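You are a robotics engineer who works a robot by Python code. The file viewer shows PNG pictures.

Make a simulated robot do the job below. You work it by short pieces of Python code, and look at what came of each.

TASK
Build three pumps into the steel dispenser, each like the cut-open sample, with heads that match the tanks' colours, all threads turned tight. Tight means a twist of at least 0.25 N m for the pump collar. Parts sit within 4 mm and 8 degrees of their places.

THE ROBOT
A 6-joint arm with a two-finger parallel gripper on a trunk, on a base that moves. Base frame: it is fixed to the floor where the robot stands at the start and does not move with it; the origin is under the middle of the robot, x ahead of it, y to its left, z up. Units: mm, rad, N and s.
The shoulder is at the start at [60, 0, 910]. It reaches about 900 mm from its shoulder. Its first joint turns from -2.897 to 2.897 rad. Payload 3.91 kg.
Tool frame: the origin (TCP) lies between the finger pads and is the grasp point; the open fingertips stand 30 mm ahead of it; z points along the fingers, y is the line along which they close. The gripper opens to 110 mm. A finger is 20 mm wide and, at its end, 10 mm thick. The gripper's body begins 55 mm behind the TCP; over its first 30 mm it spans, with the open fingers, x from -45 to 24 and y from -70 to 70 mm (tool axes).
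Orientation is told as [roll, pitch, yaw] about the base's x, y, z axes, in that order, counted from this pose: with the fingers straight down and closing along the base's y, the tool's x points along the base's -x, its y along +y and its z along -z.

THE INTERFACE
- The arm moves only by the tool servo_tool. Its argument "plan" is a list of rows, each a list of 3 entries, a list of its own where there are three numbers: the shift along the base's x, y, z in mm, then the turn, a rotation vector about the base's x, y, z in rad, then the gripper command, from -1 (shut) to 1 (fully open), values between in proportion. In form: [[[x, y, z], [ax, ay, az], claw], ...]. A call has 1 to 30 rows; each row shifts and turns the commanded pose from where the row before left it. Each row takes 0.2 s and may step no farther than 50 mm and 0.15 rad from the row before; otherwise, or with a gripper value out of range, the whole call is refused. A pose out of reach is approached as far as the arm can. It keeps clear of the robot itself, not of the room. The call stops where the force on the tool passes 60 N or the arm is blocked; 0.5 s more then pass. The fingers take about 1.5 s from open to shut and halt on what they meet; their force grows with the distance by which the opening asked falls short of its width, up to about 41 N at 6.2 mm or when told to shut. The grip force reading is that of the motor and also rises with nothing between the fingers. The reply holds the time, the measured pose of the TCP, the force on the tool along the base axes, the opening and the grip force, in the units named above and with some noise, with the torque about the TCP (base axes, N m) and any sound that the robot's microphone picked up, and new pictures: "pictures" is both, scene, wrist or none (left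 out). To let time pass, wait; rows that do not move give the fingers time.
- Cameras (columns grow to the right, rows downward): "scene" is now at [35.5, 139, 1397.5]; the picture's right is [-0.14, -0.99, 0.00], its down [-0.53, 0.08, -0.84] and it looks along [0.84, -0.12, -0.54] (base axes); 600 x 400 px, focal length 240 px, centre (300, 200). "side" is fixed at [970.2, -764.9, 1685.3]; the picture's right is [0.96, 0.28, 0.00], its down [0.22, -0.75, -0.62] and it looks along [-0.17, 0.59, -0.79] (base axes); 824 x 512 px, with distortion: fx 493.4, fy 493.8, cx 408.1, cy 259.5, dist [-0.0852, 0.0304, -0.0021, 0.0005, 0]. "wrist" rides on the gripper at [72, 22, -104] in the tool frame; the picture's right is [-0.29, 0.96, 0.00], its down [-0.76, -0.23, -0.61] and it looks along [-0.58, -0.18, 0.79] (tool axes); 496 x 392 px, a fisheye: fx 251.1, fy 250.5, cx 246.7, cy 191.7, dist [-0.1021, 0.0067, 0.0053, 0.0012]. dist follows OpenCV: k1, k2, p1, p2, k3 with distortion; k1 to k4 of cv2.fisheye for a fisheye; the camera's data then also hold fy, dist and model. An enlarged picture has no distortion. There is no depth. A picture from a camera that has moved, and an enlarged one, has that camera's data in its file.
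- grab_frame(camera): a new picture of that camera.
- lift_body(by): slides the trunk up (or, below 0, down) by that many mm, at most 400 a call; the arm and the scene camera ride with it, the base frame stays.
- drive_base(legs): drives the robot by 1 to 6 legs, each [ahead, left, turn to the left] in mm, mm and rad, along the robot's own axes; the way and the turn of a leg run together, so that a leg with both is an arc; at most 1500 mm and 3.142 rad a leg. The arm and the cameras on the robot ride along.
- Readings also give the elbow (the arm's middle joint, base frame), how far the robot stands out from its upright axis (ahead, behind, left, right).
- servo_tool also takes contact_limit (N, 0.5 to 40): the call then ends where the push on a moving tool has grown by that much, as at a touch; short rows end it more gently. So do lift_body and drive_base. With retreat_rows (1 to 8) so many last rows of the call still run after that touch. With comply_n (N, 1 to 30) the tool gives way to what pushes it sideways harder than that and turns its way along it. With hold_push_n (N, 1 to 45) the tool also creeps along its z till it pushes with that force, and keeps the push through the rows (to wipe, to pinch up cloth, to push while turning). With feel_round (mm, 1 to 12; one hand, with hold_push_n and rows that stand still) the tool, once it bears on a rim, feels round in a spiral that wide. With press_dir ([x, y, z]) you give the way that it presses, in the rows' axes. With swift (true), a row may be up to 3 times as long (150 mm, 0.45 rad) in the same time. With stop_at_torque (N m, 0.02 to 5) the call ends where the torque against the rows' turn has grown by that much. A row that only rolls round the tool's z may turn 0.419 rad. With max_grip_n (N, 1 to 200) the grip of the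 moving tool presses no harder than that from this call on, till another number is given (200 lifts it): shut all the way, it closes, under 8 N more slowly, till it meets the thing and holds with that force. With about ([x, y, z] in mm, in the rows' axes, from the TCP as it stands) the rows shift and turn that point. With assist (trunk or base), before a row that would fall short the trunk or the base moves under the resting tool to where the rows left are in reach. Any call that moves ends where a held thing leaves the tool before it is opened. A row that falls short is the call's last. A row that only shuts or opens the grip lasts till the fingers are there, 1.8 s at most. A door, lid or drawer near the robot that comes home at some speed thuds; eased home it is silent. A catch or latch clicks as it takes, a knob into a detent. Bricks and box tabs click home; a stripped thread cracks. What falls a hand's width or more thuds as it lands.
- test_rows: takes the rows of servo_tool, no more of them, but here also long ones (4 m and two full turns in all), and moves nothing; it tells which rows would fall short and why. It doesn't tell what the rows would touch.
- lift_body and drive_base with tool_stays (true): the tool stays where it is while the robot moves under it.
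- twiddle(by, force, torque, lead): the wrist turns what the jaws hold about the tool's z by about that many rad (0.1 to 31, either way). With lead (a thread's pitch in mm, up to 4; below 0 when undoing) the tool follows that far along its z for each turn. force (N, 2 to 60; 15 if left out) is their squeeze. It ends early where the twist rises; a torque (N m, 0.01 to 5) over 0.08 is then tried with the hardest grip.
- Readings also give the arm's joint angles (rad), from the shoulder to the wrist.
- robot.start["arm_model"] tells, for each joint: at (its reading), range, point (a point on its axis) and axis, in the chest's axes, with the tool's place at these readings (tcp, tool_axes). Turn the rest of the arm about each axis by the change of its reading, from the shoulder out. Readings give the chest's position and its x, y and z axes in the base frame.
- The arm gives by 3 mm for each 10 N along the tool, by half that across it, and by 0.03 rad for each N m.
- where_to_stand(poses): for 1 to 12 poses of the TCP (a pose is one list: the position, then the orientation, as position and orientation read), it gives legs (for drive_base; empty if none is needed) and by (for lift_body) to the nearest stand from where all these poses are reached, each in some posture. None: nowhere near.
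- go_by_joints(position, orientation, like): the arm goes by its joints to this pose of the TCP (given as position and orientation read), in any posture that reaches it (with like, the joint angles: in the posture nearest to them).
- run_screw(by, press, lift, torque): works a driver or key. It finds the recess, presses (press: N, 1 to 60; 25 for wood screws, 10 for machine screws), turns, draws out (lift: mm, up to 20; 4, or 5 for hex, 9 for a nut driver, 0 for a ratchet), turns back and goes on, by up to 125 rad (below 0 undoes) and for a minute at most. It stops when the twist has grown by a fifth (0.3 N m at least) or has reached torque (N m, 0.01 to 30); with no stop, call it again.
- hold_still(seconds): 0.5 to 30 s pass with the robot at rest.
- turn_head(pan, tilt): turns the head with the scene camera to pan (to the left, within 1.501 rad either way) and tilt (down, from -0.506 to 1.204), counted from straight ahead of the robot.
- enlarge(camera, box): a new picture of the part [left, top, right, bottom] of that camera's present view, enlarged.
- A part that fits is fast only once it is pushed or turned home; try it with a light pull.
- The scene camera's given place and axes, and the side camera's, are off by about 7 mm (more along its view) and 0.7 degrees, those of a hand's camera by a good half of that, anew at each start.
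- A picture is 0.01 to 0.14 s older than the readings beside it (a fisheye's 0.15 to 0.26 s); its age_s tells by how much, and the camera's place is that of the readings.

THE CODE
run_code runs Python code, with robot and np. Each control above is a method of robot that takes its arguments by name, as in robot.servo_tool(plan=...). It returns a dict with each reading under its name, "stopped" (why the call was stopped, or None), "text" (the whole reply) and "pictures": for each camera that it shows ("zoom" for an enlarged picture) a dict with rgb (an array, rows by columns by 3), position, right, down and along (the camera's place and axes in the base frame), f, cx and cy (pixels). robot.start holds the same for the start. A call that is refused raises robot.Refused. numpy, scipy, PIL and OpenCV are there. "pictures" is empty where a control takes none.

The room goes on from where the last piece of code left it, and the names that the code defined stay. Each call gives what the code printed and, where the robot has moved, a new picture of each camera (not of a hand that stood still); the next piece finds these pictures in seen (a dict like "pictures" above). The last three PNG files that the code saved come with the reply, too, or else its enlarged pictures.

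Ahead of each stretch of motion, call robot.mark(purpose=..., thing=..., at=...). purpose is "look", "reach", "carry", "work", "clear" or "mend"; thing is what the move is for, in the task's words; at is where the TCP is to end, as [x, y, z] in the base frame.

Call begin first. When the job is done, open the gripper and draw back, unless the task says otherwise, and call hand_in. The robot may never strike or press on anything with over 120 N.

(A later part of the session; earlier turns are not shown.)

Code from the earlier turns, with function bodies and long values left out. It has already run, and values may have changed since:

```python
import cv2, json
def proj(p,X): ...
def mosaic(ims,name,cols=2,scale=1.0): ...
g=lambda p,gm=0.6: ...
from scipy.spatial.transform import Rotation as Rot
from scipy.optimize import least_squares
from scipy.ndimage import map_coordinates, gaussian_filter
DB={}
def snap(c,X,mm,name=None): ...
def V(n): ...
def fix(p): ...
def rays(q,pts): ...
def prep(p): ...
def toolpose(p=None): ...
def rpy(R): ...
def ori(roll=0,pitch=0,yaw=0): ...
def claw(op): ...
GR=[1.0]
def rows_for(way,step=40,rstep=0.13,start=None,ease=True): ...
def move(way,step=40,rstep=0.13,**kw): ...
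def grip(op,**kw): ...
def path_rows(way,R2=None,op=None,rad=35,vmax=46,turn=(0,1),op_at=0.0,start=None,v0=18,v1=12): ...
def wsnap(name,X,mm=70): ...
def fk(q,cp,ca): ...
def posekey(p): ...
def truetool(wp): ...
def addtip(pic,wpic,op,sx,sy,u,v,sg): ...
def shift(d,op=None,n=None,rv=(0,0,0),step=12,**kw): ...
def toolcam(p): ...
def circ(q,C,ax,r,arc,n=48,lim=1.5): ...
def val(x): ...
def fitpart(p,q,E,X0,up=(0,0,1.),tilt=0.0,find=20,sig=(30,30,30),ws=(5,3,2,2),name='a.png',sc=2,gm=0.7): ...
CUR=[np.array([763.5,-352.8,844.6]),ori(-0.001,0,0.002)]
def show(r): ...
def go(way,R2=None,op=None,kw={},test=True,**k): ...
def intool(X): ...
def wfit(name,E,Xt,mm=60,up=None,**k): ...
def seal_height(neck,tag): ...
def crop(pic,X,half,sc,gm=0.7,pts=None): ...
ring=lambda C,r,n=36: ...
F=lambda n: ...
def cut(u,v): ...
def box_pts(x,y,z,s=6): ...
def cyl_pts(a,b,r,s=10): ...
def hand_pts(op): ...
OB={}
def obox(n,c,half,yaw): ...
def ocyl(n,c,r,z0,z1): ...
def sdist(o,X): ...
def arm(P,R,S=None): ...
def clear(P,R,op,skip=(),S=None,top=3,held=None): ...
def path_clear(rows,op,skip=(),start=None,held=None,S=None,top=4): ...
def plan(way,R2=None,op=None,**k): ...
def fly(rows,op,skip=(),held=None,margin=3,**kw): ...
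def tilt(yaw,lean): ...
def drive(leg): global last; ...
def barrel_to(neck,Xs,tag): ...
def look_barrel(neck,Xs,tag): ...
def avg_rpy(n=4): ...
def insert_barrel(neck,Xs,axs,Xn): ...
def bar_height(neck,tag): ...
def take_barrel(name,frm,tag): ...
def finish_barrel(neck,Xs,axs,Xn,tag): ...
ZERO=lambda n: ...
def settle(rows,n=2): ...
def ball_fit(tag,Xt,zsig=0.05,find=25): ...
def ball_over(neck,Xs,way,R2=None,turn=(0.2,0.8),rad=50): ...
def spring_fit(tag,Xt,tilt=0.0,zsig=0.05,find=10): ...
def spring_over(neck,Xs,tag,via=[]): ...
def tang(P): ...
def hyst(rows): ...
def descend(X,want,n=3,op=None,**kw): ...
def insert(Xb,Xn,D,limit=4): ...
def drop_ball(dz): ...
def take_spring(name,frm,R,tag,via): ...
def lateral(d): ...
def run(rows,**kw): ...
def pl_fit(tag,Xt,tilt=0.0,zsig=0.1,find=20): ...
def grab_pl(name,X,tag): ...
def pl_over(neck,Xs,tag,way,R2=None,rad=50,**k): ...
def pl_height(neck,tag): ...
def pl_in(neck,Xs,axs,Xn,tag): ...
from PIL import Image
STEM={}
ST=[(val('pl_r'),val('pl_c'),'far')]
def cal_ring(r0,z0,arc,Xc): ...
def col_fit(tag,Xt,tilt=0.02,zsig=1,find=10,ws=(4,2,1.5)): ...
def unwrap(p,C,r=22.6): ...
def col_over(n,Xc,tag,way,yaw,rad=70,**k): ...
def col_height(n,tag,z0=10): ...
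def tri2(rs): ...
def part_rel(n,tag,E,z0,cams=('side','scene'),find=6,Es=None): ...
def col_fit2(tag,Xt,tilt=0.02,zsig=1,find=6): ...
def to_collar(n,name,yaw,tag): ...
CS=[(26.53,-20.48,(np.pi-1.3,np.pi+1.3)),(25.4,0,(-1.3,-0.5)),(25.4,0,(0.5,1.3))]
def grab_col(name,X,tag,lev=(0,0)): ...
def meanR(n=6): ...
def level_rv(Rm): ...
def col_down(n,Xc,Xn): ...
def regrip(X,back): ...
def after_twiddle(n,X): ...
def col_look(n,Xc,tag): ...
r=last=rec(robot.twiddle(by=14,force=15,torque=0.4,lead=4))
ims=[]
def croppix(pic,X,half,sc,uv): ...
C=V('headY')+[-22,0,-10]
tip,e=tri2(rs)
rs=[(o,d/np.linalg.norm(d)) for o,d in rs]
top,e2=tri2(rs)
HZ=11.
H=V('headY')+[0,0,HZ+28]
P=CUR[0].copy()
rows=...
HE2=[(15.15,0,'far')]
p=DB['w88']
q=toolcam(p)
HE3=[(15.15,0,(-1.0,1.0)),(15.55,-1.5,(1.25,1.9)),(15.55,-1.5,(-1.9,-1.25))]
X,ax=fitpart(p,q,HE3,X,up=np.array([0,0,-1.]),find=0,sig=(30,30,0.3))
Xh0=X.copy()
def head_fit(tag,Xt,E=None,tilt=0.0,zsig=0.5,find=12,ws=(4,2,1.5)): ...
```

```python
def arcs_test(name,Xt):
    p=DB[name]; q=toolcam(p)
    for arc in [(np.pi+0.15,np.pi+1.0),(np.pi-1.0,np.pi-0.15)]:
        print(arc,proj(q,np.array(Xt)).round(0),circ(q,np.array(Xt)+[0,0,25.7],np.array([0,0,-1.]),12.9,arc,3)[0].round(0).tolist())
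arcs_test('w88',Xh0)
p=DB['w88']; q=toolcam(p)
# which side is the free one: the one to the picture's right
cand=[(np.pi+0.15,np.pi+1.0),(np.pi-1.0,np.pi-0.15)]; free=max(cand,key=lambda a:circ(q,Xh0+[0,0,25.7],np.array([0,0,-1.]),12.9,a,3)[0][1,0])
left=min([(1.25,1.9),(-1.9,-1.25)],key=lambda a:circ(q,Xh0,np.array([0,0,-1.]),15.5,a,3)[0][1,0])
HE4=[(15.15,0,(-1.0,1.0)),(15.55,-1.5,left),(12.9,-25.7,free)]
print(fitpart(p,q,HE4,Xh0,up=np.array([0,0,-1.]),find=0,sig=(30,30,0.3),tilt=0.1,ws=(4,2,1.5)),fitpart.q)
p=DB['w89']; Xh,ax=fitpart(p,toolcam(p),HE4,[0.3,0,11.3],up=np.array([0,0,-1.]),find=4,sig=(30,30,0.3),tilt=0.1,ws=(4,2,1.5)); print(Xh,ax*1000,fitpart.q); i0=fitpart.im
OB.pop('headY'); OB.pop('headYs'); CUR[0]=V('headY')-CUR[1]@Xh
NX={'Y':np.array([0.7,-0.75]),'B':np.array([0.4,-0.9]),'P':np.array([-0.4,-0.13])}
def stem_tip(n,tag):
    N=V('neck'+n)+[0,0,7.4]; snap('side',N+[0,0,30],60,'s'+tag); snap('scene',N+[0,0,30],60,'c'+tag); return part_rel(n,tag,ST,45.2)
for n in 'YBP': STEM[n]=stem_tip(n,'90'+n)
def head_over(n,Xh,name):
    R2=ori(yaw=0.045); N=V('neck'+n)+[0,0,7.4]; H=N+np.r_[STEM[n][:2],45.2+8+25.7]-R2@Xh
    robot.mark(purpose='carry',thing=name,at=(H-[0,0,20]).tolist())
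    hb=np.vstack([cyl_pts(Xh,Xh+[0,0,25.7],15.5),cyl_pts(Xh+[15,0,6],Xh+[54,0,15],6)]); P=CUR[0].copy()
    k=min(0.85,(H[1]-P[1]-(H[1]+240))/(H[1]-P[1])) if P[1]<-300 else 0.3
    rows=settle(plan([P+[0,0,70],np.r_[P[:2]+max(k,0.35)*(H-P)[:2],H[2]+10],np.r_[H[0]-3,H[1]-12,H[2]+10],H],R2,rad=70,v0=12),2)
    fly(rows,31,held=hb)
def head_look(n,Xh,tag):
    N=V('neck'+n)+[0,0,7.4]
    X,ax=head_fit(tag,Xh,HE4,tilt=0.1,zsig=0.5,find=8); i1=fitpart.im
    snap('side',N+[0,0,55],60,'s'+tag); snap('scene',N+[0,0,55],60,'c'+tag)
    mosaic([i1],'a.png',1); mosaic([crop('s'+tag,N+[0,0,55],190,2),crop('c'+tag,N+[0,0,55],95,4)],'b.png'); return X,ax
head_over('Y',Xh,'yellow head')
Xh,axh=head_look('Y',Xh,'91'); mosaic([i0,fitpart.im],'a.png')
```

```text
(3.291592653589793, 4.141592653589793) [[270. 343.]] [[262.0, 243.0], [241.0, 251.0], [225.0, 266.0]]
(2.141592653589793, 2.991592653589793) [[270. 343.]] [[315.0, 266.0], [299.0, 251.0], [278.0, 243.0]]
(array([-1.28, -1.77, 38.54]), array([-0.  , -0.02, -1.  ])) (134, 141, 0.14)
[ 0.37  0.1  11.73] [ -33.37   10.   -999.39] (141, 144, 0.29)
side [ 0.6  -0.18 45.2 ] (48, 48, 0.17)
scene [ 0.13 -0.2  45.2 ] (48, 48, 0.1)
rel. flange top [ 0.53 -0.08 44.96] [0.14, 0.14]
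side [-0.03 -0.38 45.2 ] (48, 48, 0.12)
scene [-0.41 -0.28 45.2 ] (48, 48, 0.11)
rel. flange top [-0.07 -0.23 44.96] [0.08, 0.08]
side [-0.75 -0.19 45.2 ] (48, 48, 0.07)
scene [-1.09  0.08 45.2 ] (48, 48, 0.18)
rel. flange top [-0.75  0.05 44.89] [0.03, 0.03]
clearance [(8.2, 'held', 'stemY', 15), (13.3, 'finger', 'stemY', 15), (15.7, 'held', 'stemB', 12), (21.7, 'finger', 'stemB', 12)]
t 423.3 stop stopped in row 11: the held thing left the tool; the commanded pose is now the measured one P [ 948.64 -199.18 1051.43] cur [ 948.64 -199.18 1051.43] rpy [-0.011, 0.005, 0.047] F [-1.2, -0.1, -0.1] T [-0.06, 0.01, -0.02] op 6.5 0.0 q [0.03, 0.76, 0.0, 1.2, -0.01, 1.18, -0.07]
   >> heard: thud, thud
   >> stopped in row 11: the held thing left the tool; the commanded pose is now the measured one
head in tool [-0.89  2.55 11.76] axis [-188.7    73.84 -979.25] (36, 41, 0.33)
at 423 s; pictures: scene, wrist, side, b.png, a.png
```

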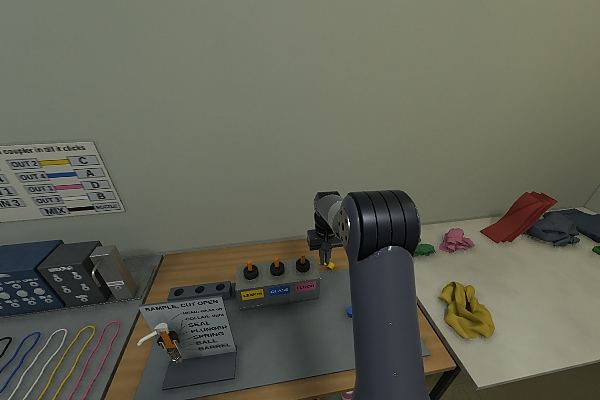

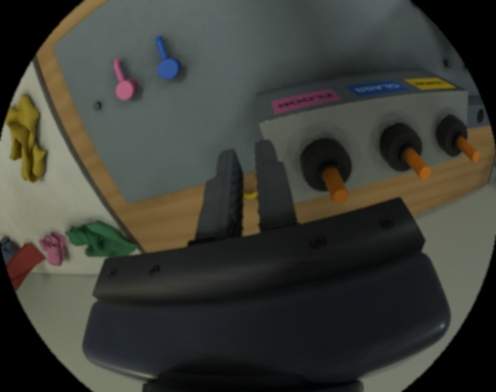

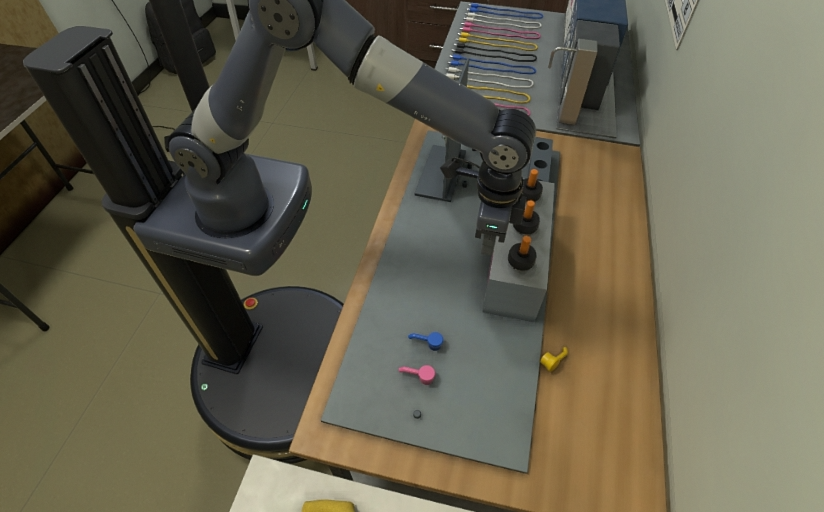

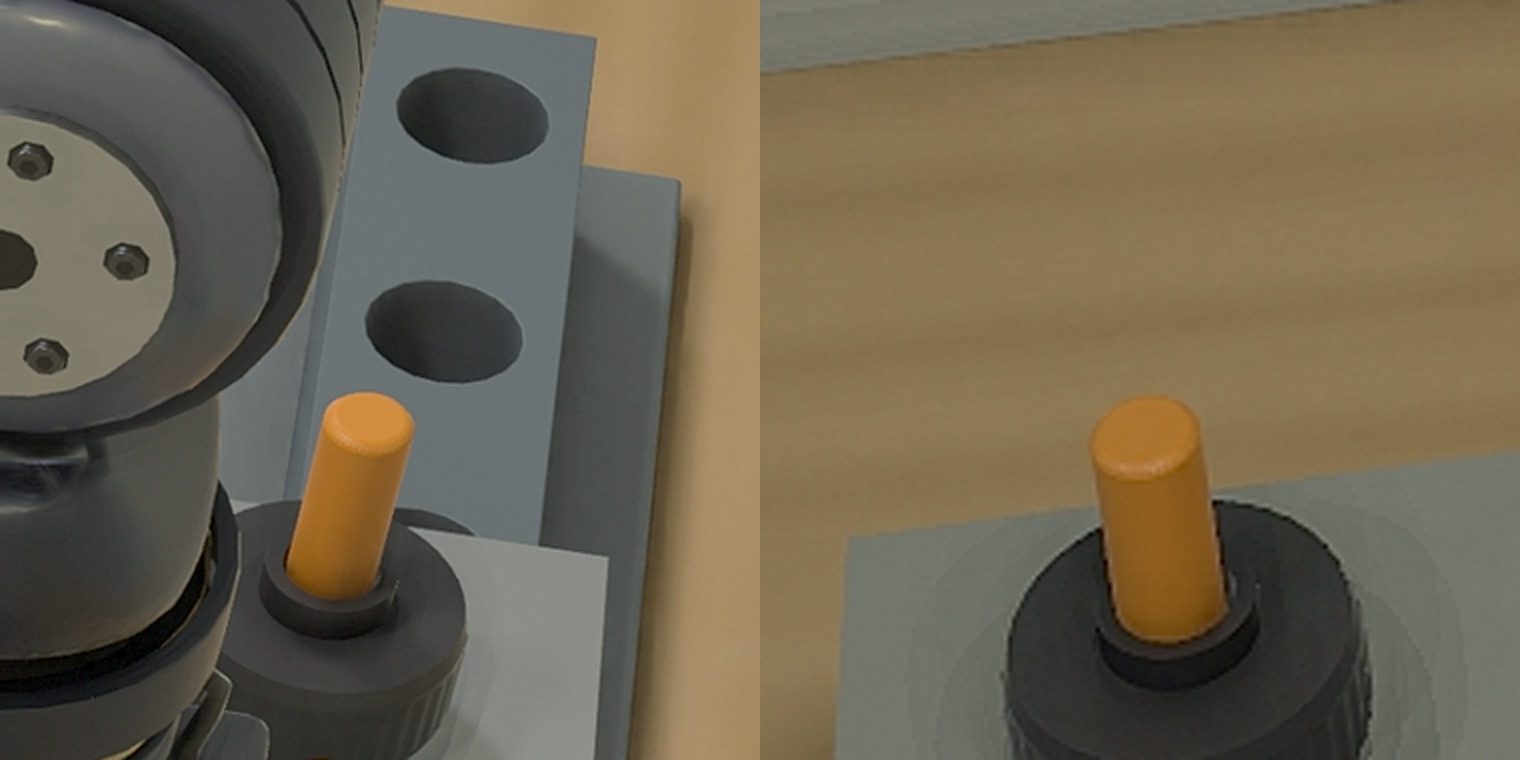

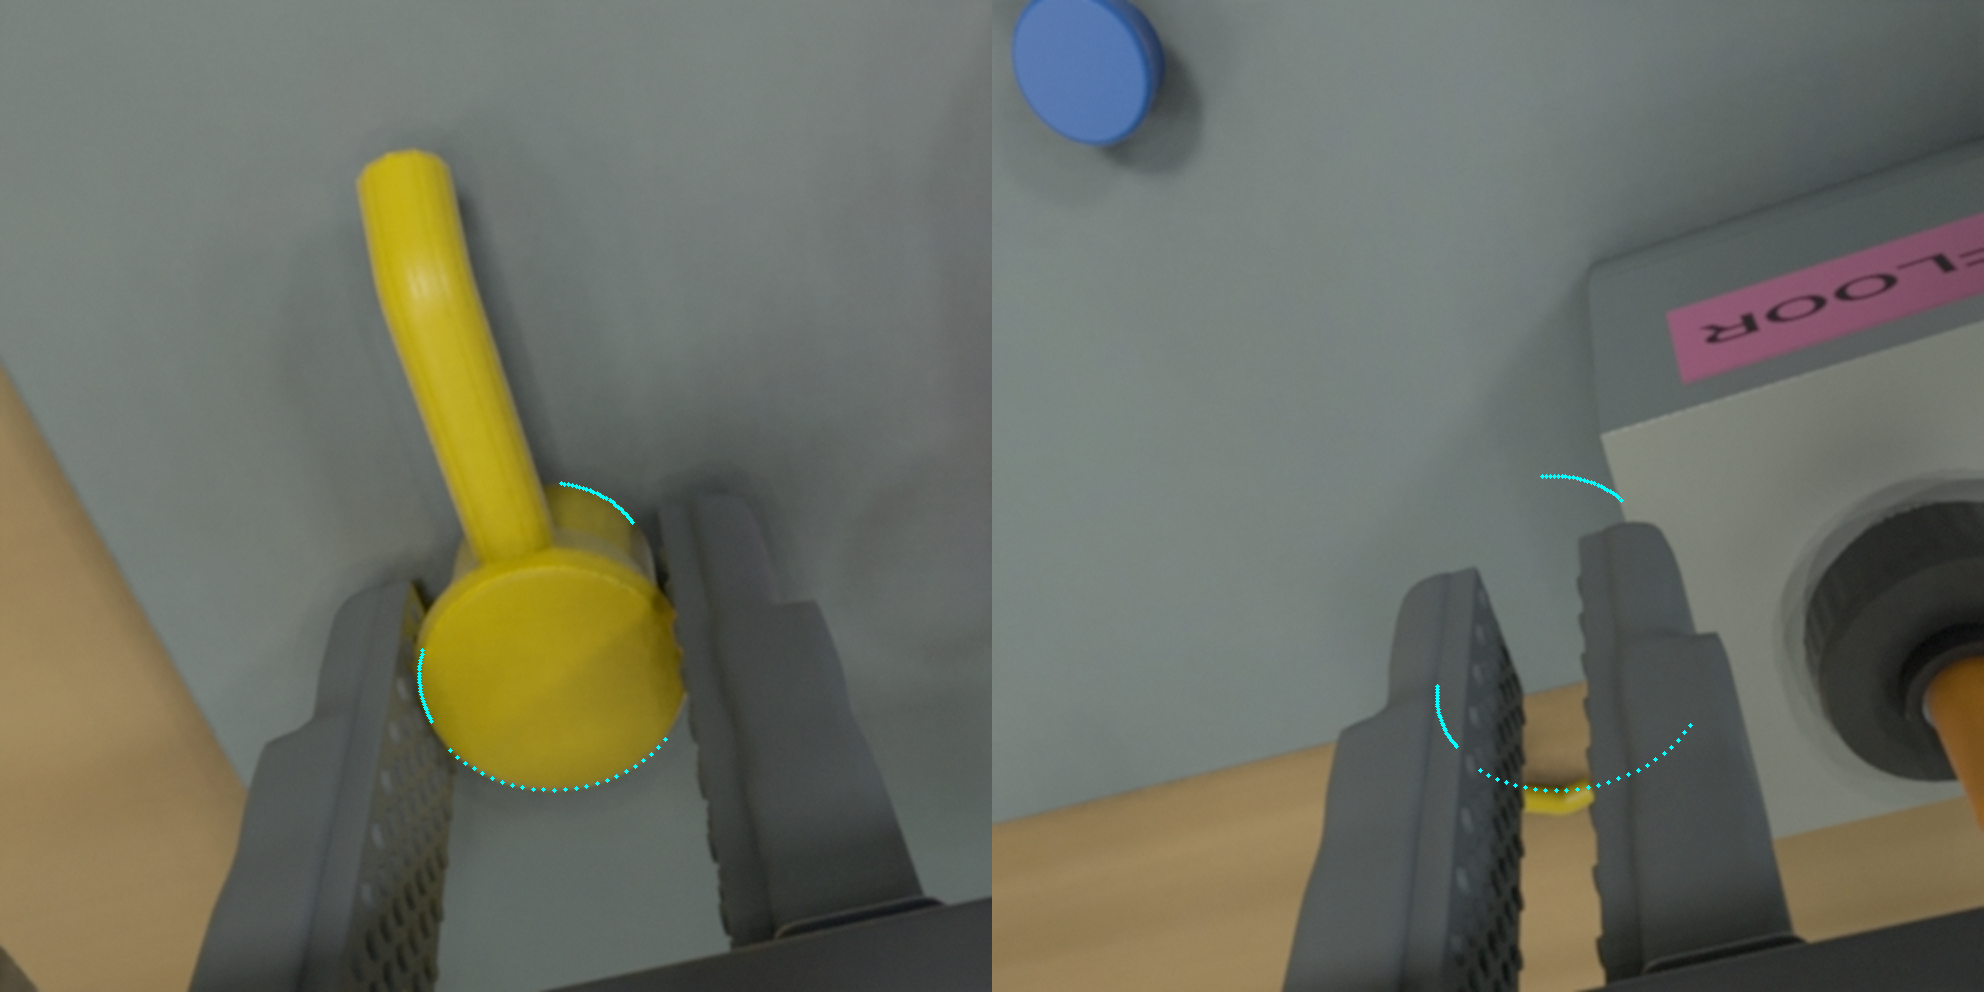

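```python
full=robot.grab_frame(camera='side')['pictures']['side']; full['cam']='side'
qq=fix(full); d=rays(qq,np.array([[552,361.]]))[0]; o=qq['position']; C=o+d*(818-o[2])/d[2]; print(C)
snap('side',C,80,'s92'); snap('scene',C,80,'c92'); wsnap('w92',C,120)
mosaic([crop('s92',C,200,2.25),crop('c92',C,100,4.5)],'a.png')
snap('side',V('headY')-[0,0,20],60,'s92p'); wsnap('w92p',V('headY')-[0,0,20],100)
mosaic([crop('s92p',V('headY')-[0,0,20],100,4),cv2.resize(g(DB['w92'],0.7),(800,800))],'b.png')
print(last['text'])
```

```text
[1114.66 -270.75  818.  ]
clock: 423.3
position: [949.8, -199.3, 1051.0]
orientation: [-0.011, 0.003, 0.045]
force: [-1.2, -0.1, -0.1]
wrist_torque: [-0.06, 0.01, -0.02]
opening: 6.5
grip_force: 0.0
joint angles: [0.033, 0.764, 0.0, 1.199, -0.01, 1.18, -0.066]
elbow: [652.3, -191.6, 1411.7]
joints allow a turn about the tool's z of: [2.967, -2.793]
trunk travel left (down, up): [-569.0, 21.0]
robot x, y, heading: [359.1, -184.0, 0.012]
stands out: [635.0, 296.0, 296.0, 296.0]
chest position: [361.2, -184.5, 1129.3]
chest axes: [[1.0, 0.008, -0.001], [-0.008, 1.0, -0.0004], [0.001, 0.0004, 1.0]]
head pan, tilt: [-0.145, 0.565]
heard: thud, thud
stopped in row 11: the held thing left the tool; the commanded pose is now the measured one
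at 423 s; pictures: a.png, b.png
```

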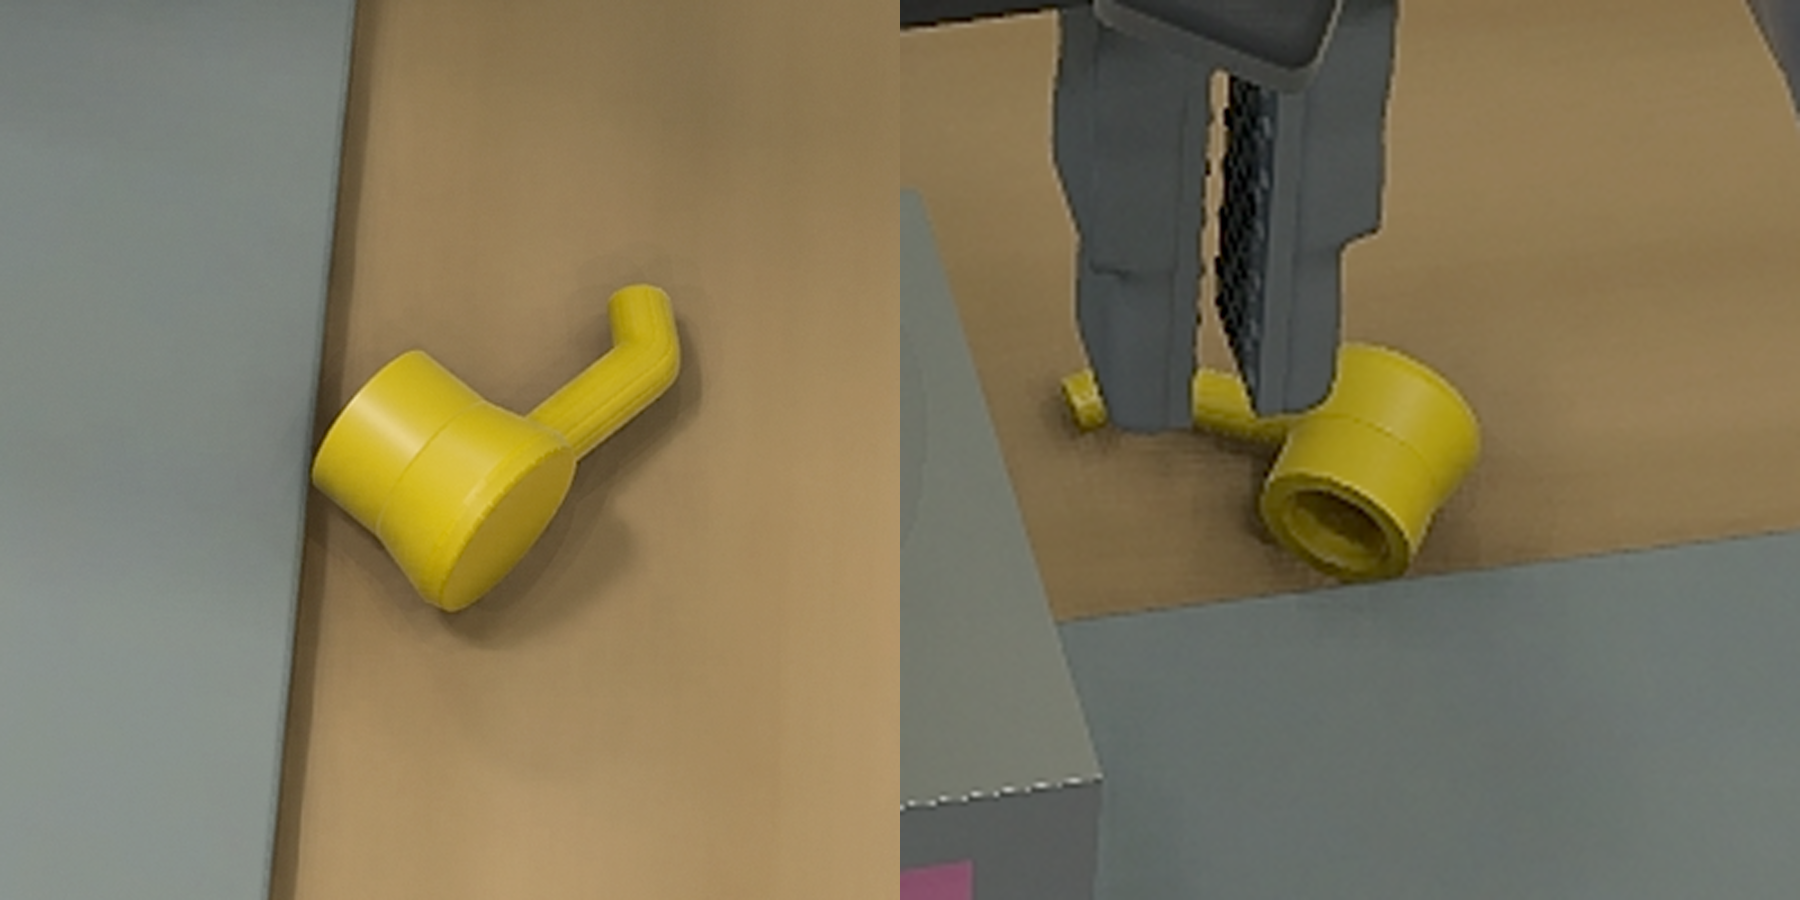

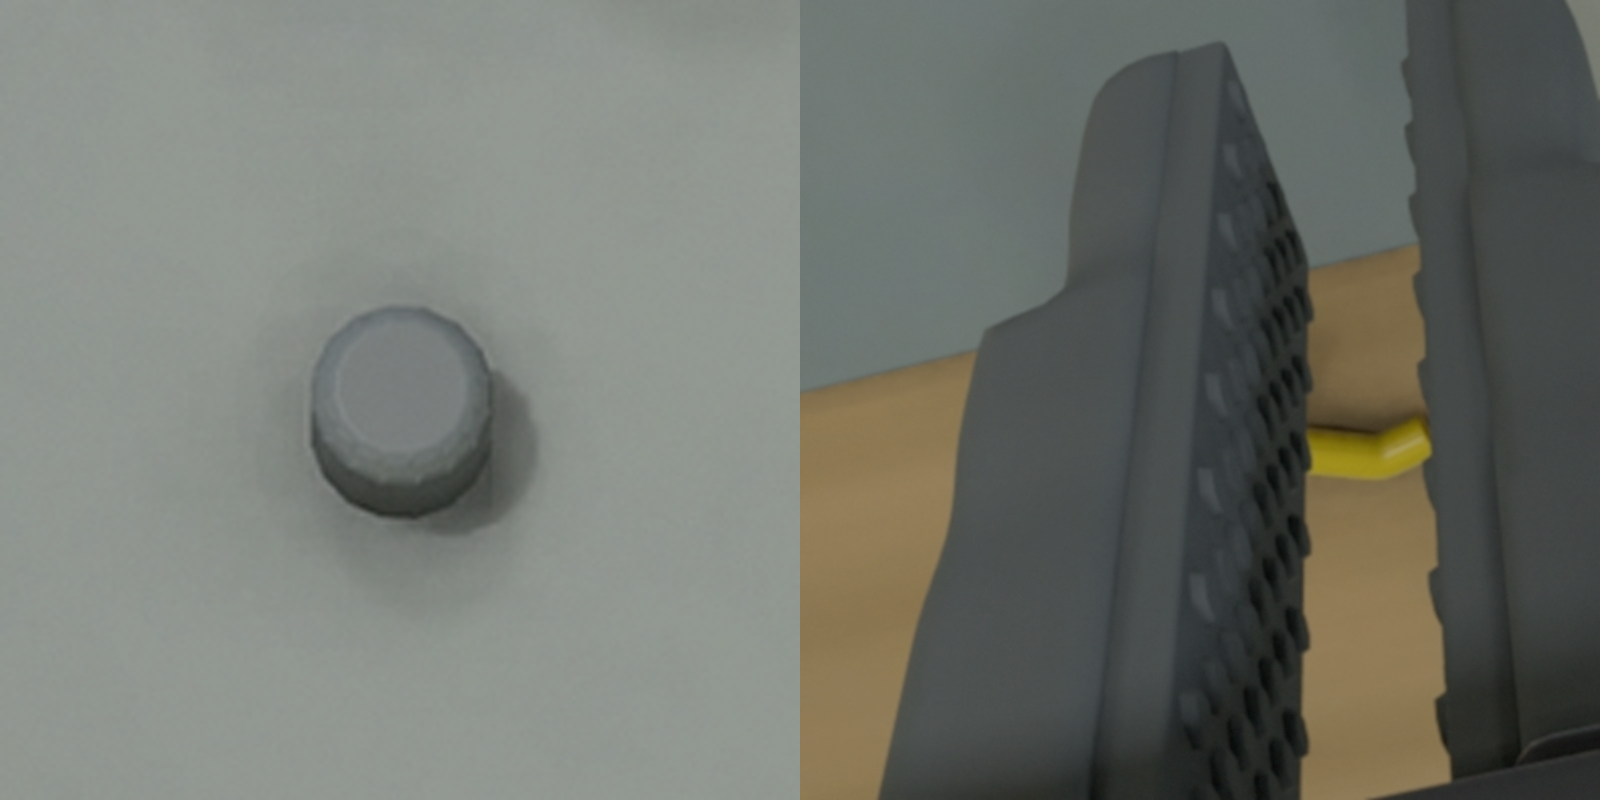

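```python
def ymask(p,col='Y'):
    im=gaussian_filter(p['rgb'].astype(float),(0.7,0.7,0)); R_,G_,B_=im[...,0],im[...,1],im[...,2]
    if col=='Y': return (G_-B_)/(G_+B_+1)-0.36
    if col=='P': return (R_-G_)/(R_+G_+1)-0.12
    if col=='B': return (B_-R_)/(R_+B_+1)-0.22
def contour(p,col='Y',near=None,dark=None,step=4,thr=0):
    m=ymask(p,col)-thr; M=(cv2.resize(m,None,fx=3,fy=3,interpolation=cv2.INTER_LINEAR)>0).astype(np.uint8)
    M=cv2.morphologyEx(M,cv2.MORPH_CLOSE,np.ones((7,7),np.uint8))
    cs,_=cv2.findContours(M,cv2.RETR_EXTERNAL,cv2.CHAIN_APPROX_NONE); out=[]
    for c in cs:
        if cv2.contourArea(c)<400: continue
        c=(c[::step*3,0]+0.5)/3
        if near is not None and np.linalg.norm(c-near[0],axis=1).min()>near[1]: continue
        out.append(c)
    return np.vstack(out)
HS=dict(R0=12.9,z1=12.5,R2=15.6,z2=23.5,zt=25.7,Rt=14.5,s0=20.,kr=44.,kz=18.5,tr=53.,tz=11.5,rs=5.)
def seg_d(P,a,b):
    ab=b-a; t=np.clip(((P-a)@ab)/(ab@ab),0,1); return np.linalg.norm(P-a-t[...,None]*ab,axis=-1)
def head_sdf(Q,h):
    r=np.hypot(Q[...,0],Q[...,1]); z=Q[...,2]; P2=np.stack([r,z],-1)
    prof=np.array([[0,0],[h['R0'],0],[h['R0'],h['z1']],[h['R2'],h['z2']],[h['Rt'],h['zt']],[0,h['zt']]])
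    d=np.min([seg_d(P2,prof[i],prof[i+1]) for i in range(5)],0)
    ins=(z>0)&(z<h['zt'])&(r<np.interp(z,prof[1:5,1],prof[1:5,0])); d=np.where(ins,-d,d)
    a=np.array([0,0,h['s0']]); k=np.array([h['kr'],0,h['kz']]); t=np.array([h['tr'],0,h['tz']]); u=(t-k)/np.linalg.norm(t-k)
    d1=seg_d(Q,a+[8,0,0],k)-h['rs']; e=seg_d(Q,k,t+20*u)-h['rs']; f=(Q-t)@u
    d2=np.where((e>0)&(f>0),np.hypot(e,f),np.maximum(e,f))
    return np.minimum(d,np.minimum(d1,d2))
def ray_res(o,D,T,Rh,h):
    ol=Rh.T@(o-T); Dl=D@Rh; t0=(np.array([18,0,14.])-ol)@Dl.T
    ts=t0[:,None]+np.linspace(-42,42,57)[None]; s=head_sdf(ol+Dl[:,None]*ts[...,None],h); tb=ts[np.arange(len(D)),s.argmin(1)]
    ts=tb[:,None]+np.linspace(-1.5,1.5,13)[None]; return head_sdf(ol+Dl[:,None]*ts[...,None],h).min(1)
def view(name,col='Y',tool=False,X=None,rad=None,thr=0):
    p=DB[name]; q=toolcam(p) if tool else fix(p); near=None if X is None else (proj(q,np.array(X,float))[0],rad)
    c=contour(p,col,near,thr=thr); D=rays(q,c); return dict(name=name,q=q,c=c,o=q['position'],D=D/np.linalg.norm(D,axis=1)[:,None])
def head_pts(h=None):
    h=HS if h is None else h; th=np.linspace(0,2*np.pi,20,endpoint=False); L=[]
    for r,z in [(h['R0'],0),(h['R0'],h['z1']),(h['R2'],h['z2'])]: L.append(np.stack([r*np.cos(th),r*np.sin(th),0*th+z],1))
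    L.append(np.linspace([16,0,h['s0']],[h['kr'],0,h['kz']],6)); L.append(np.linspace([h['kr'],0,h['kz']],[h['tr'],0,h['tz']],4)); return np.vstack(L)
def draw(v,T,Rh,half=None,size=600):
    p=DB[v['name']]; im=np.ascontiguousarray(g(p,0.7)); sc=3; I=cv2.resize(im,None,fx=sc,fy=sc,interpolation=cv2.INTER_CUBIC); res=ray_res(v['o'],v['D'],T,Rh,HS)
    for a,e in zip(v['c'],res): cv2.circle(I,(int(a[0]*sc),int(a[1]*sc)),2,(255,0,0) if abs(e)>0.6 else (0,120,0),-1)
    uv=proj(v['q'],T+head_pts()@Rh.T)*sc
    for a in uv: cv2.circle(I,(int(a[0]),int(a[1])),3,(0,255,255),-1)
    c=(uv.min(0)+uv.max(0))/2; hf=int((uv.max(0)-uv.min(0)).max()*0.7); return cv2.resize(cv2.getRectSubPix(I,(2*hf,2*hf),(float(c[0]),float(c[1]))),(size,size),interpolation=cv2.INTER_AREA)
vs=[view('shY',X=V('headY'),rad=80),view('chY',X=V('headY'),rad=80),view('w88',tool=True,X=Xh0,rad=120),view('s92',X=C,rad=90),view('c92',X=C,rad=90)]
def frame(a,s): a=np.array(a,float); a/=np.linalg.norm(a); s=np.array(s,float); s-=a*(s@a); s/=np.linalg.norm(s); return np.stack([s,np.cross(a,s),a],1)
init=[(V('headY')-[0,0,25.7],frame([0,0,1],[-1,-0.045,0])),(Xh0+[0,0,25.7],frame([0,0,-1],[1,0,0])),(np.array([1101,-266,818.]),frame([0.89,-0.44,0.11],[0.44,0.89,-0.22]))]
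grp=[0,0,1,2,2]; keys=list(HS); h0=np.array([HS[k] for k in keys])
def unpack(x): return dict(zip(keys,h0+x[18:])),[(init[i][0]+x[6*i:6*i+3],Rot.from_rotvec(x[6*i+3:6*i+6]/30).as_matrix()@init[i][1]) for i in range(3)]
def f(x):
    h,ps=unpack(x); return np.concatenate([ray_res(v['o'],v['D'],*ps[k],h) for v,k in zip(vs,grp)]+[x[18:]*0.3,x[3:5]*3,x[9:11]*3])
x=np.zeros(18+len(keys))
for fs in (2,0.6,0.3): x=least_squares(f,x,loss='cauchy',f_scale=fs,diff_step=None,x_scale=1,max_nfev=25).x
h,ps=unpack(x); HS.update(h); print({k:round(v,2) for k,v in h.items()}); print(np.median(np.abs(f(x))))
for T,Rh in ps: print(T,'axis',Rh[:,2].round(3),'spout',Rh[:,0].round(3))
Tf,Rf=ps[2]; print('azimuth of axis',np.arctan2(Rf[1,2],Rf[0,2]),'lowest',(Tf+head_pts()@Rf.T)[:60,2].min(),(Tf+head_pts()@Rf.T)[60:,2].min()-HS['rs'])
mosaic([draw(v,*ps[k]) for v,k in zip(vs,grp)],'a.png',3)
```

```text
{'R0': np.float64(12.47), 'z1': np.float64(6.02), 'R2': np.float64(15.8), 'z2': np.float64(24.07), 'zt': np.float64(27.78), 'Rt': np.float64(14.67), 's0': np.float64(19.83), 'kr': np.float64(44.54), 'kz': np.float64(19.83), 'tr': np.float64(51.93), 'tz': np.float64(11.5), 'rs': np.float64(4.54)}
0.07270023550740569
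[ 892.51 -445.74  808.2 ] axis [ 0. -0.  1.] spout [-1.   -0.03  0.  ]
[-1.12 -1.51 65.2 ] axis [ 0. -0. -1.] spout [1.   0.01 0.  ]
[1102.51 -265.17  812.72] axis [ 0.82 -0.56  0.11] spout [ 0.57  0.8  -0.17]
azimuth of axis -0.5965917209733451 lowest 799.7424180644063 800.477619377666
at 423 s; pictures: a.png
```

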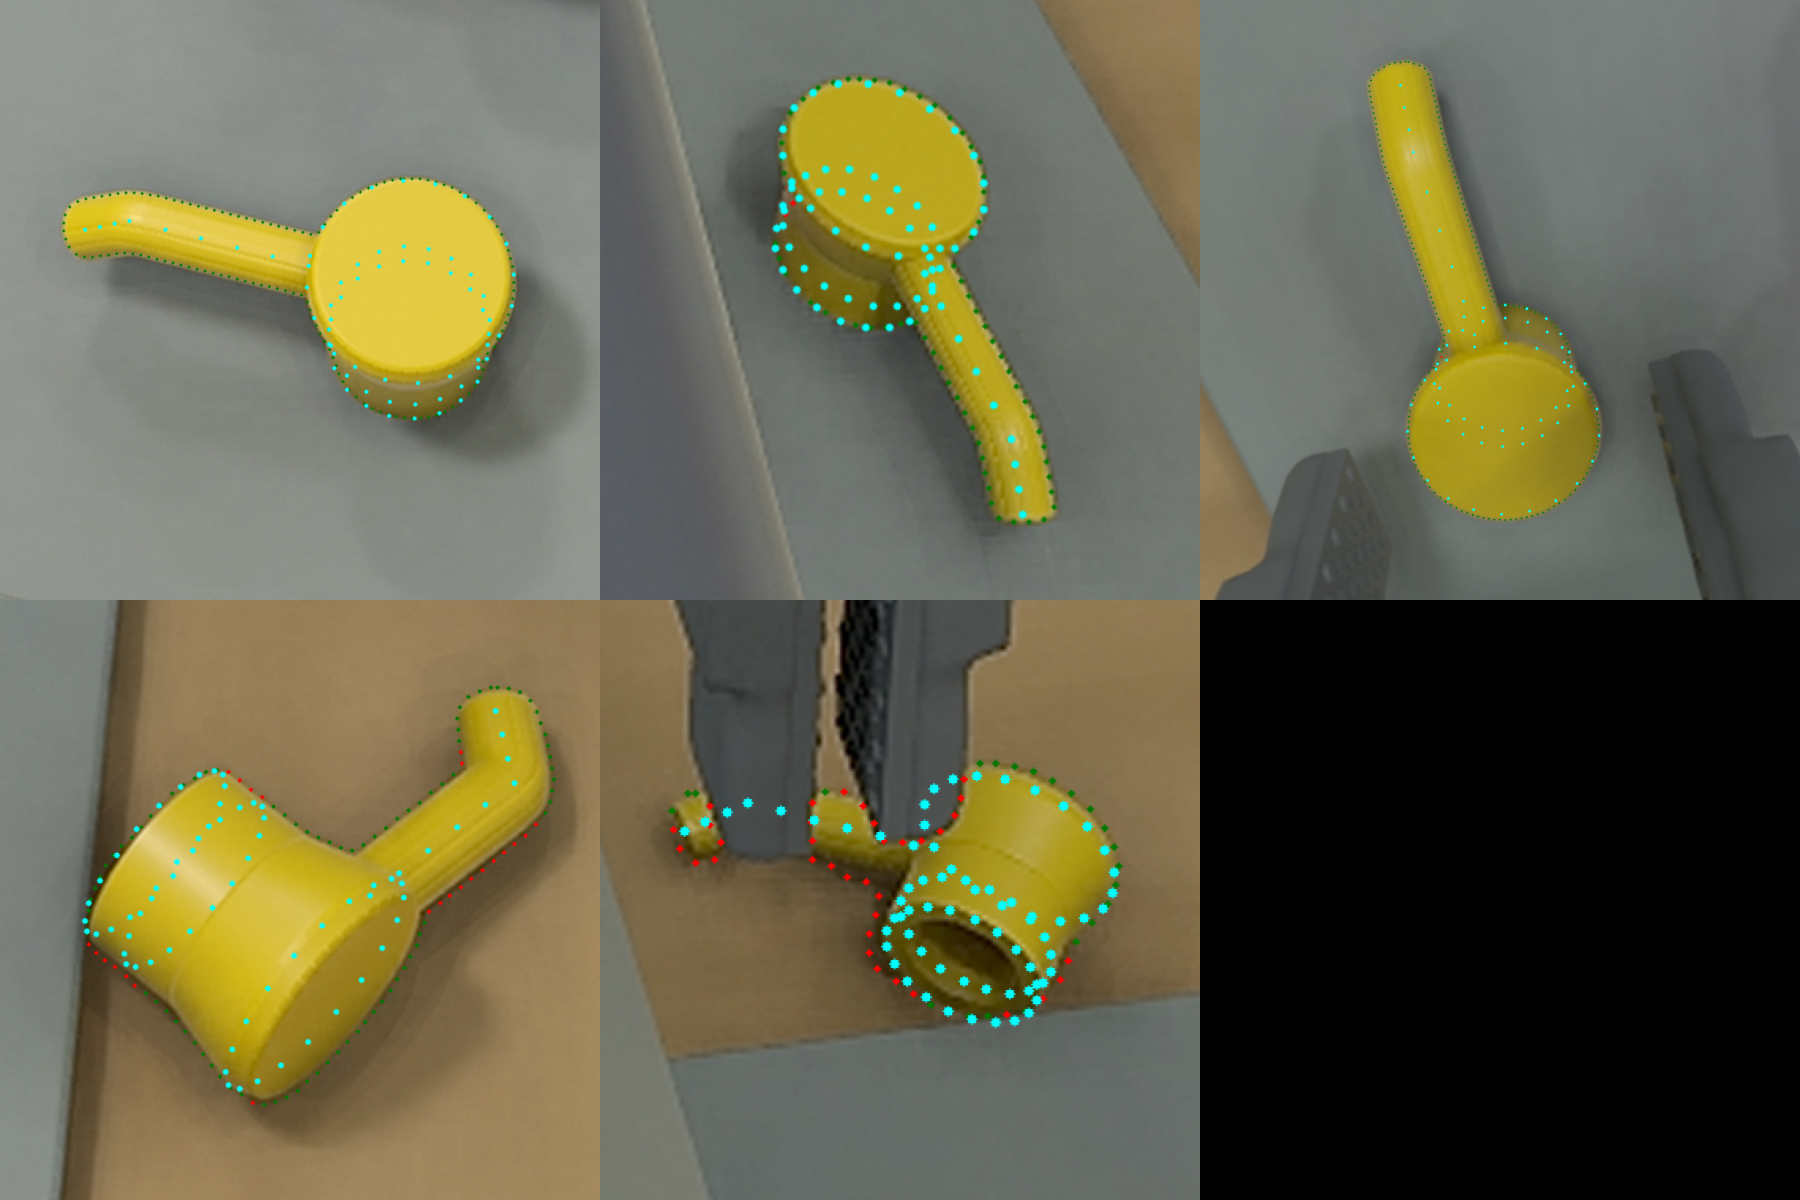

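```python
print([ (j['range']) for j in robot.start['arm_model']['joints']] if 'joints' in robot.start['arm_model'] else robot.start['arm_model'])
# shape from the upright views only, the step at its seen height
vs3=vs[:3]; HS.update(R0=12.9,z1=12.5); keys=[k for k in HS if k!='z1']; h0=np.array([HS[k] for k in keys]); init=list(ps)
def f(x):
    h,pp=unpack(x); h['z1']=12.5; return np.concatenate([ray_res(v['o'],v['D'],*pp[k],h) for v,k in zip(vs3,grp)]+[x[18:]*0.3,x[3:5]*3,x[9:11]*3,x[12:18]])
x=least_squares(f,np.zeros(18+len(keys)),loss='cauchy',f_scale=0.3,max_nfev=20).x; h,pp=unpack(x); HS.update(h); print({k:round(float(v),2) for k,v in HS.items()},pp[0][0],pp[1][0])
def sil_fit(views,T0,R0,sp=30,sr=0.5,fss=(2,0.6,0.3),sz=None):
    T0=np.array(T0,float); sg=np.array([sp,sp,sp if sz is None else sz])
    def un(x): return T0+x[:3],Rot.from_rotvec(x[3:]/30).as_matrix()@R0
    def f(x): return np.concatenate([ray_res(v['o'],v['D'],*un(x),HS) for v in views]+[np.repeat(x[:3]/sg*0.1,9),np.repeat(x[3:]/30/sr*0.1,9)])
    x=np.zeros(6)
    for fs in fss: x=least_squares(f,x,loss='cauchy',f_scale=fs,max_nfev=30).x
    r=f(x)[:-54]; print('  silhouette fit',int((np.abs(r)<0.5).sum()),'of',len(r),'median',np.median(np.abs(r)).round(2)); return un(x)
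ocyl('pegY',V('headY'),8,808,820)
GR[0]=claw(7); Rm=meanR(); rv=level_rv(Rm); CUR[1]=Rot.from_rotvec(-rv).as_matrix()@ori(yaw=rpy(Rm)[2]); CUR[0]=np.mean([toolpose()[0] for i in range(5)],0)+[0,-0.5,1]
HZ=8.7
H=V('headP')+[0,0,HZ+30]
robot.mark(purpose='reach',thing='pink head',at=(V('headP')+[0,0,HZ]).tolist())
rows=settle(plan([np.r_[H[0]+12,H[1]+35,H[2]+75],H+[0,0,20],H],ori(yaw=0.04),op=46,rad=50,v0=16),2)
fly(rows,46,max_grip_n=200)
def head_in_tool(tag,col,T0,R0=None,**k):
    R0=frame([0,0,-1],[1,0,0]) if R0 is None else R0; P,R=toolpose(); M=np.array(T0)+R0@[16,0,16]
    wsnap('w'+tag,P+R@M,78); v=view('w'+tag,col,tool=True,X=np.array(T0)+R0@[0,0,20],rad=130); T,Rh=sil_fit([v],T0,R0,**k)
    print('socket centre in tool',T,'expected',np.array(T0),'axis',(Rh[:,2]*1000).round(0),'spout',(Rh[:,0]*1000).round(0)); head_in_tool.im=draw(v,T,Rh,size=800); return T,Rh
T,Rh=head_in_tool('93','P',intool(V('headP'))+[0,0,26],sr=0.01,sz=0.5); mosaic([head_in_tool.im],'a.png',1)
```

```text
{'at': [0.80896, 0.1782, 0.0, 0.96988, 0.0, 1.99369, -0.80879], 'range': [[-2.86234, 2.86234], [-1.46608, 2.05949], [0.0, 0.0], [0.03491, 2.6529], [-2.86234, 2.86234], [-2.00713, 2.00713], [-3.00197, 3.00197]], 'point': [[59.9, 0.0, -165.5], [59.9, 0.0, 0.2], [73.2, -14.0, 107.6], [84.0, -25.3, 363.7], [160.1, -105.1, 380.5], [303.9, -255.9, 474.3], [304.0, -255.9, 404.3]], 'axis': [[0.0002, 0.0, -1.0], [0.7235, 0.6903, 0.0001], [0.0, 0.0, 0.0], [0.7235, 0.6903, 0.0001], [0.6294, -0.6598, 0.4105], [0.7235, 0.6903, 0.0001], [0.0001, 0.0, -1.0]], 'slides': [False, False, False, False, False, False, False], 'tcp': [304.0, -255.9, 269.3], 'tool_axes': [[-1.0, 0.0001, -0.0001], [0.0001, 1.0, 0.0], [0.0001, 0.0, -1.0]]}
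{'R0': 12.34, 'z1': 12.5, 'R2': 15.79, 'z2': 23.78, 'zt': 27.24, 'Rt': 14.91, 's0': 20.35, 'kr': 44.35, 'kz': 20.06, 'tr': 51.94, 'tz': 11.98, 'rs': 4.51} [ 892.53 -445.72  807.96] [-0.89 -1.36 64.74]
clearance [(9.4, 'finger', 'headP', 7), (16.8, 'finger', 'headPs', 7), (26.6, 'finger', 'headB', 7), (62.6, 'finger', 'disp', 2)]
t 425.5 stop None P [ 889.89 -371.67  869.58] cur [ 890.   -370.69  872.98] rpy [-0.005, 0.0, 0.039] F [-0.6, -0.3, 0.8] T [-0.01, -0.02, 0.0] op 45.5 0.0 q [0.38, 1.03, 0.0, 1.36, -0.0, 0.75, -0.41]
   >> mean force: [0.15, 0.22, -0.27]
  silhouette fit 190 of 190 median 0.13
socket centre in tool [ 1.24  0.33 61.  ] expected [-0.   0.  64.7] axis [   -8.    -4. -1000.] spout [1000.    8.   -8.]
at 426 s; pictures: scene, wrist, side, a.png
```

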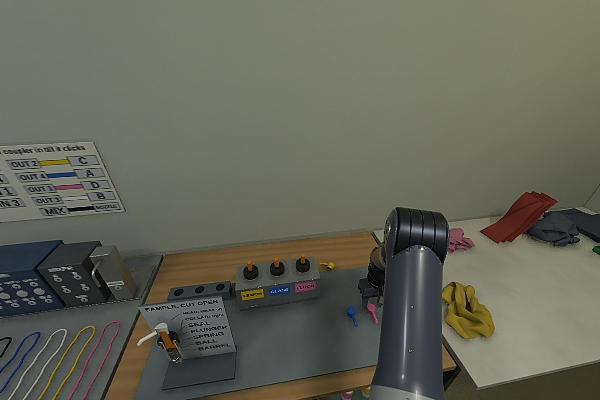

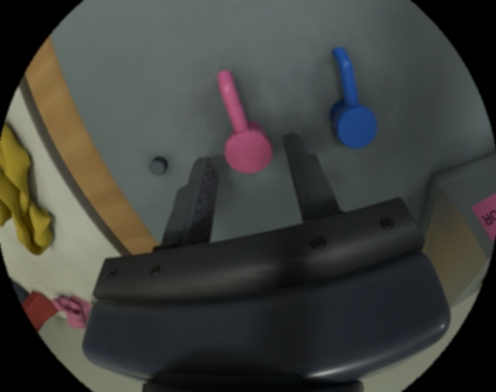

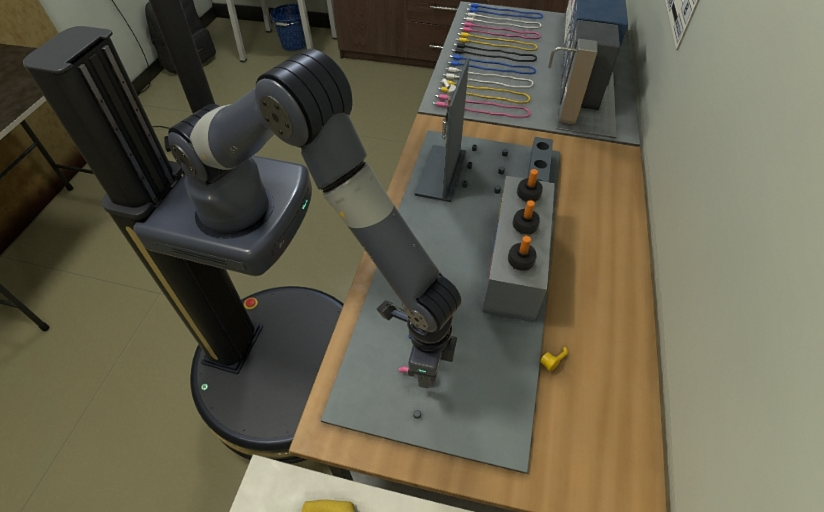

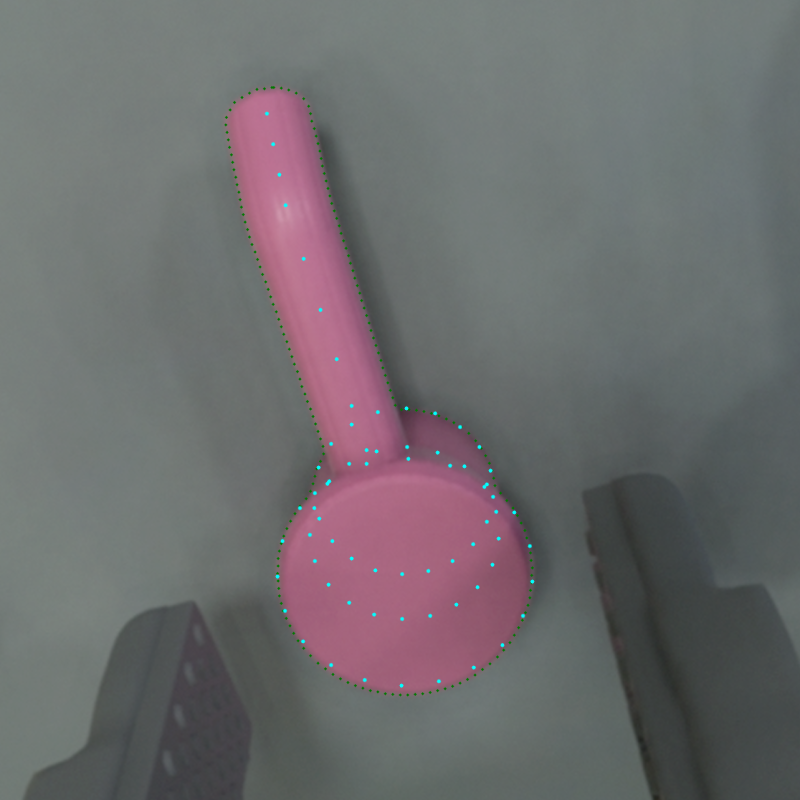

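```python
descend([0.7,0.15,62.3],[0,0,34.6]); grip(0,max_grip_n=18); assert 27<last['opening']<33
T0,Rh0=head_in_tool('94','P',[0,0,34.6],sz=0.3); i0=head_in_tool.im
OB.pop('headP'); OB.pop('headPs'); ocyl('pegP',V('headP'),8,808,820); CUR[0]=V('headP')-[0,0,26]-CUR[1]@[T0[0],T0[1],34.6]
robot.mark(purpose='carry',thing='pink head',at=(V('neckP')+[0,0,7.4+34+34.6]).tolist())
r=run([[[0,0,3],[0,0,0],-1],[[0,0,5],[0,0,0],-1],[[0,0,6],[0,0,0],-1],[[0,0,8],[0,0,0],-1]])
T,Rh=head_in_tool('95','P',T0,Rh0,sz=2); mosaic([i0,head_in_tool.im],'a.png')
```

```text
t 426.4 stop None P [ 889.61 -370.31  843.31] cur [ 889.35 -370.43  845.28] rpy [-0.004, 0.001, 0.038] F [-0.3, 0.6, 0.2] T [0.01, 0.01, -0.02] op 45.5 0.0 q [0.38, 1.09, 0.0, 1.35, -0.01, 0.7, -0.41]
t 427.7 stop None P [ 889.32 -370.28  843.73] cur [ 889.35 -370.43  845.28] rpy [-0.006, -0.003, 0.039] F [0.1, -0.5, 2.4] T [-0.01, -0.01, 0.02] op 30.4 16.5 q [0.38, 1.09, 0.0, 1.35, -0.01, 0.7, -0.41]
   >> mean force: [0.07, 0.07, 0.48]
  silhouette fit 156 of 215 median 0.18
socket centre in tool [ 1.71  0.32 34.59] expected [ 0.   0.  34.6] axis [  -15.   -20. -1000.] spout [1000.   10.  -15.]
t 429.0 stop None P [ 889.28 -371.01  863.84] cur [ 891.72 -370.94  864.88] rpy [-0.006, -0.002, 0.038] F [-0.4, 0.1, 0.1] T [0.05, 0.0, 0.01] op 30.4 15.7 q [0.38, 1.04, 0.0, 1.36, -0.01, 0.74, -0.41]
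  silhouette fit 154 of 181 median 0.14
socket centre in tool [ 1.97  0.72 34.52] expected [ 1.71  0.32 34.59] axis [ -21.  -34. -999.] spout [1000.    8.  -21.]
at 429 s; pictures: scene, wrist, side, a.png
```

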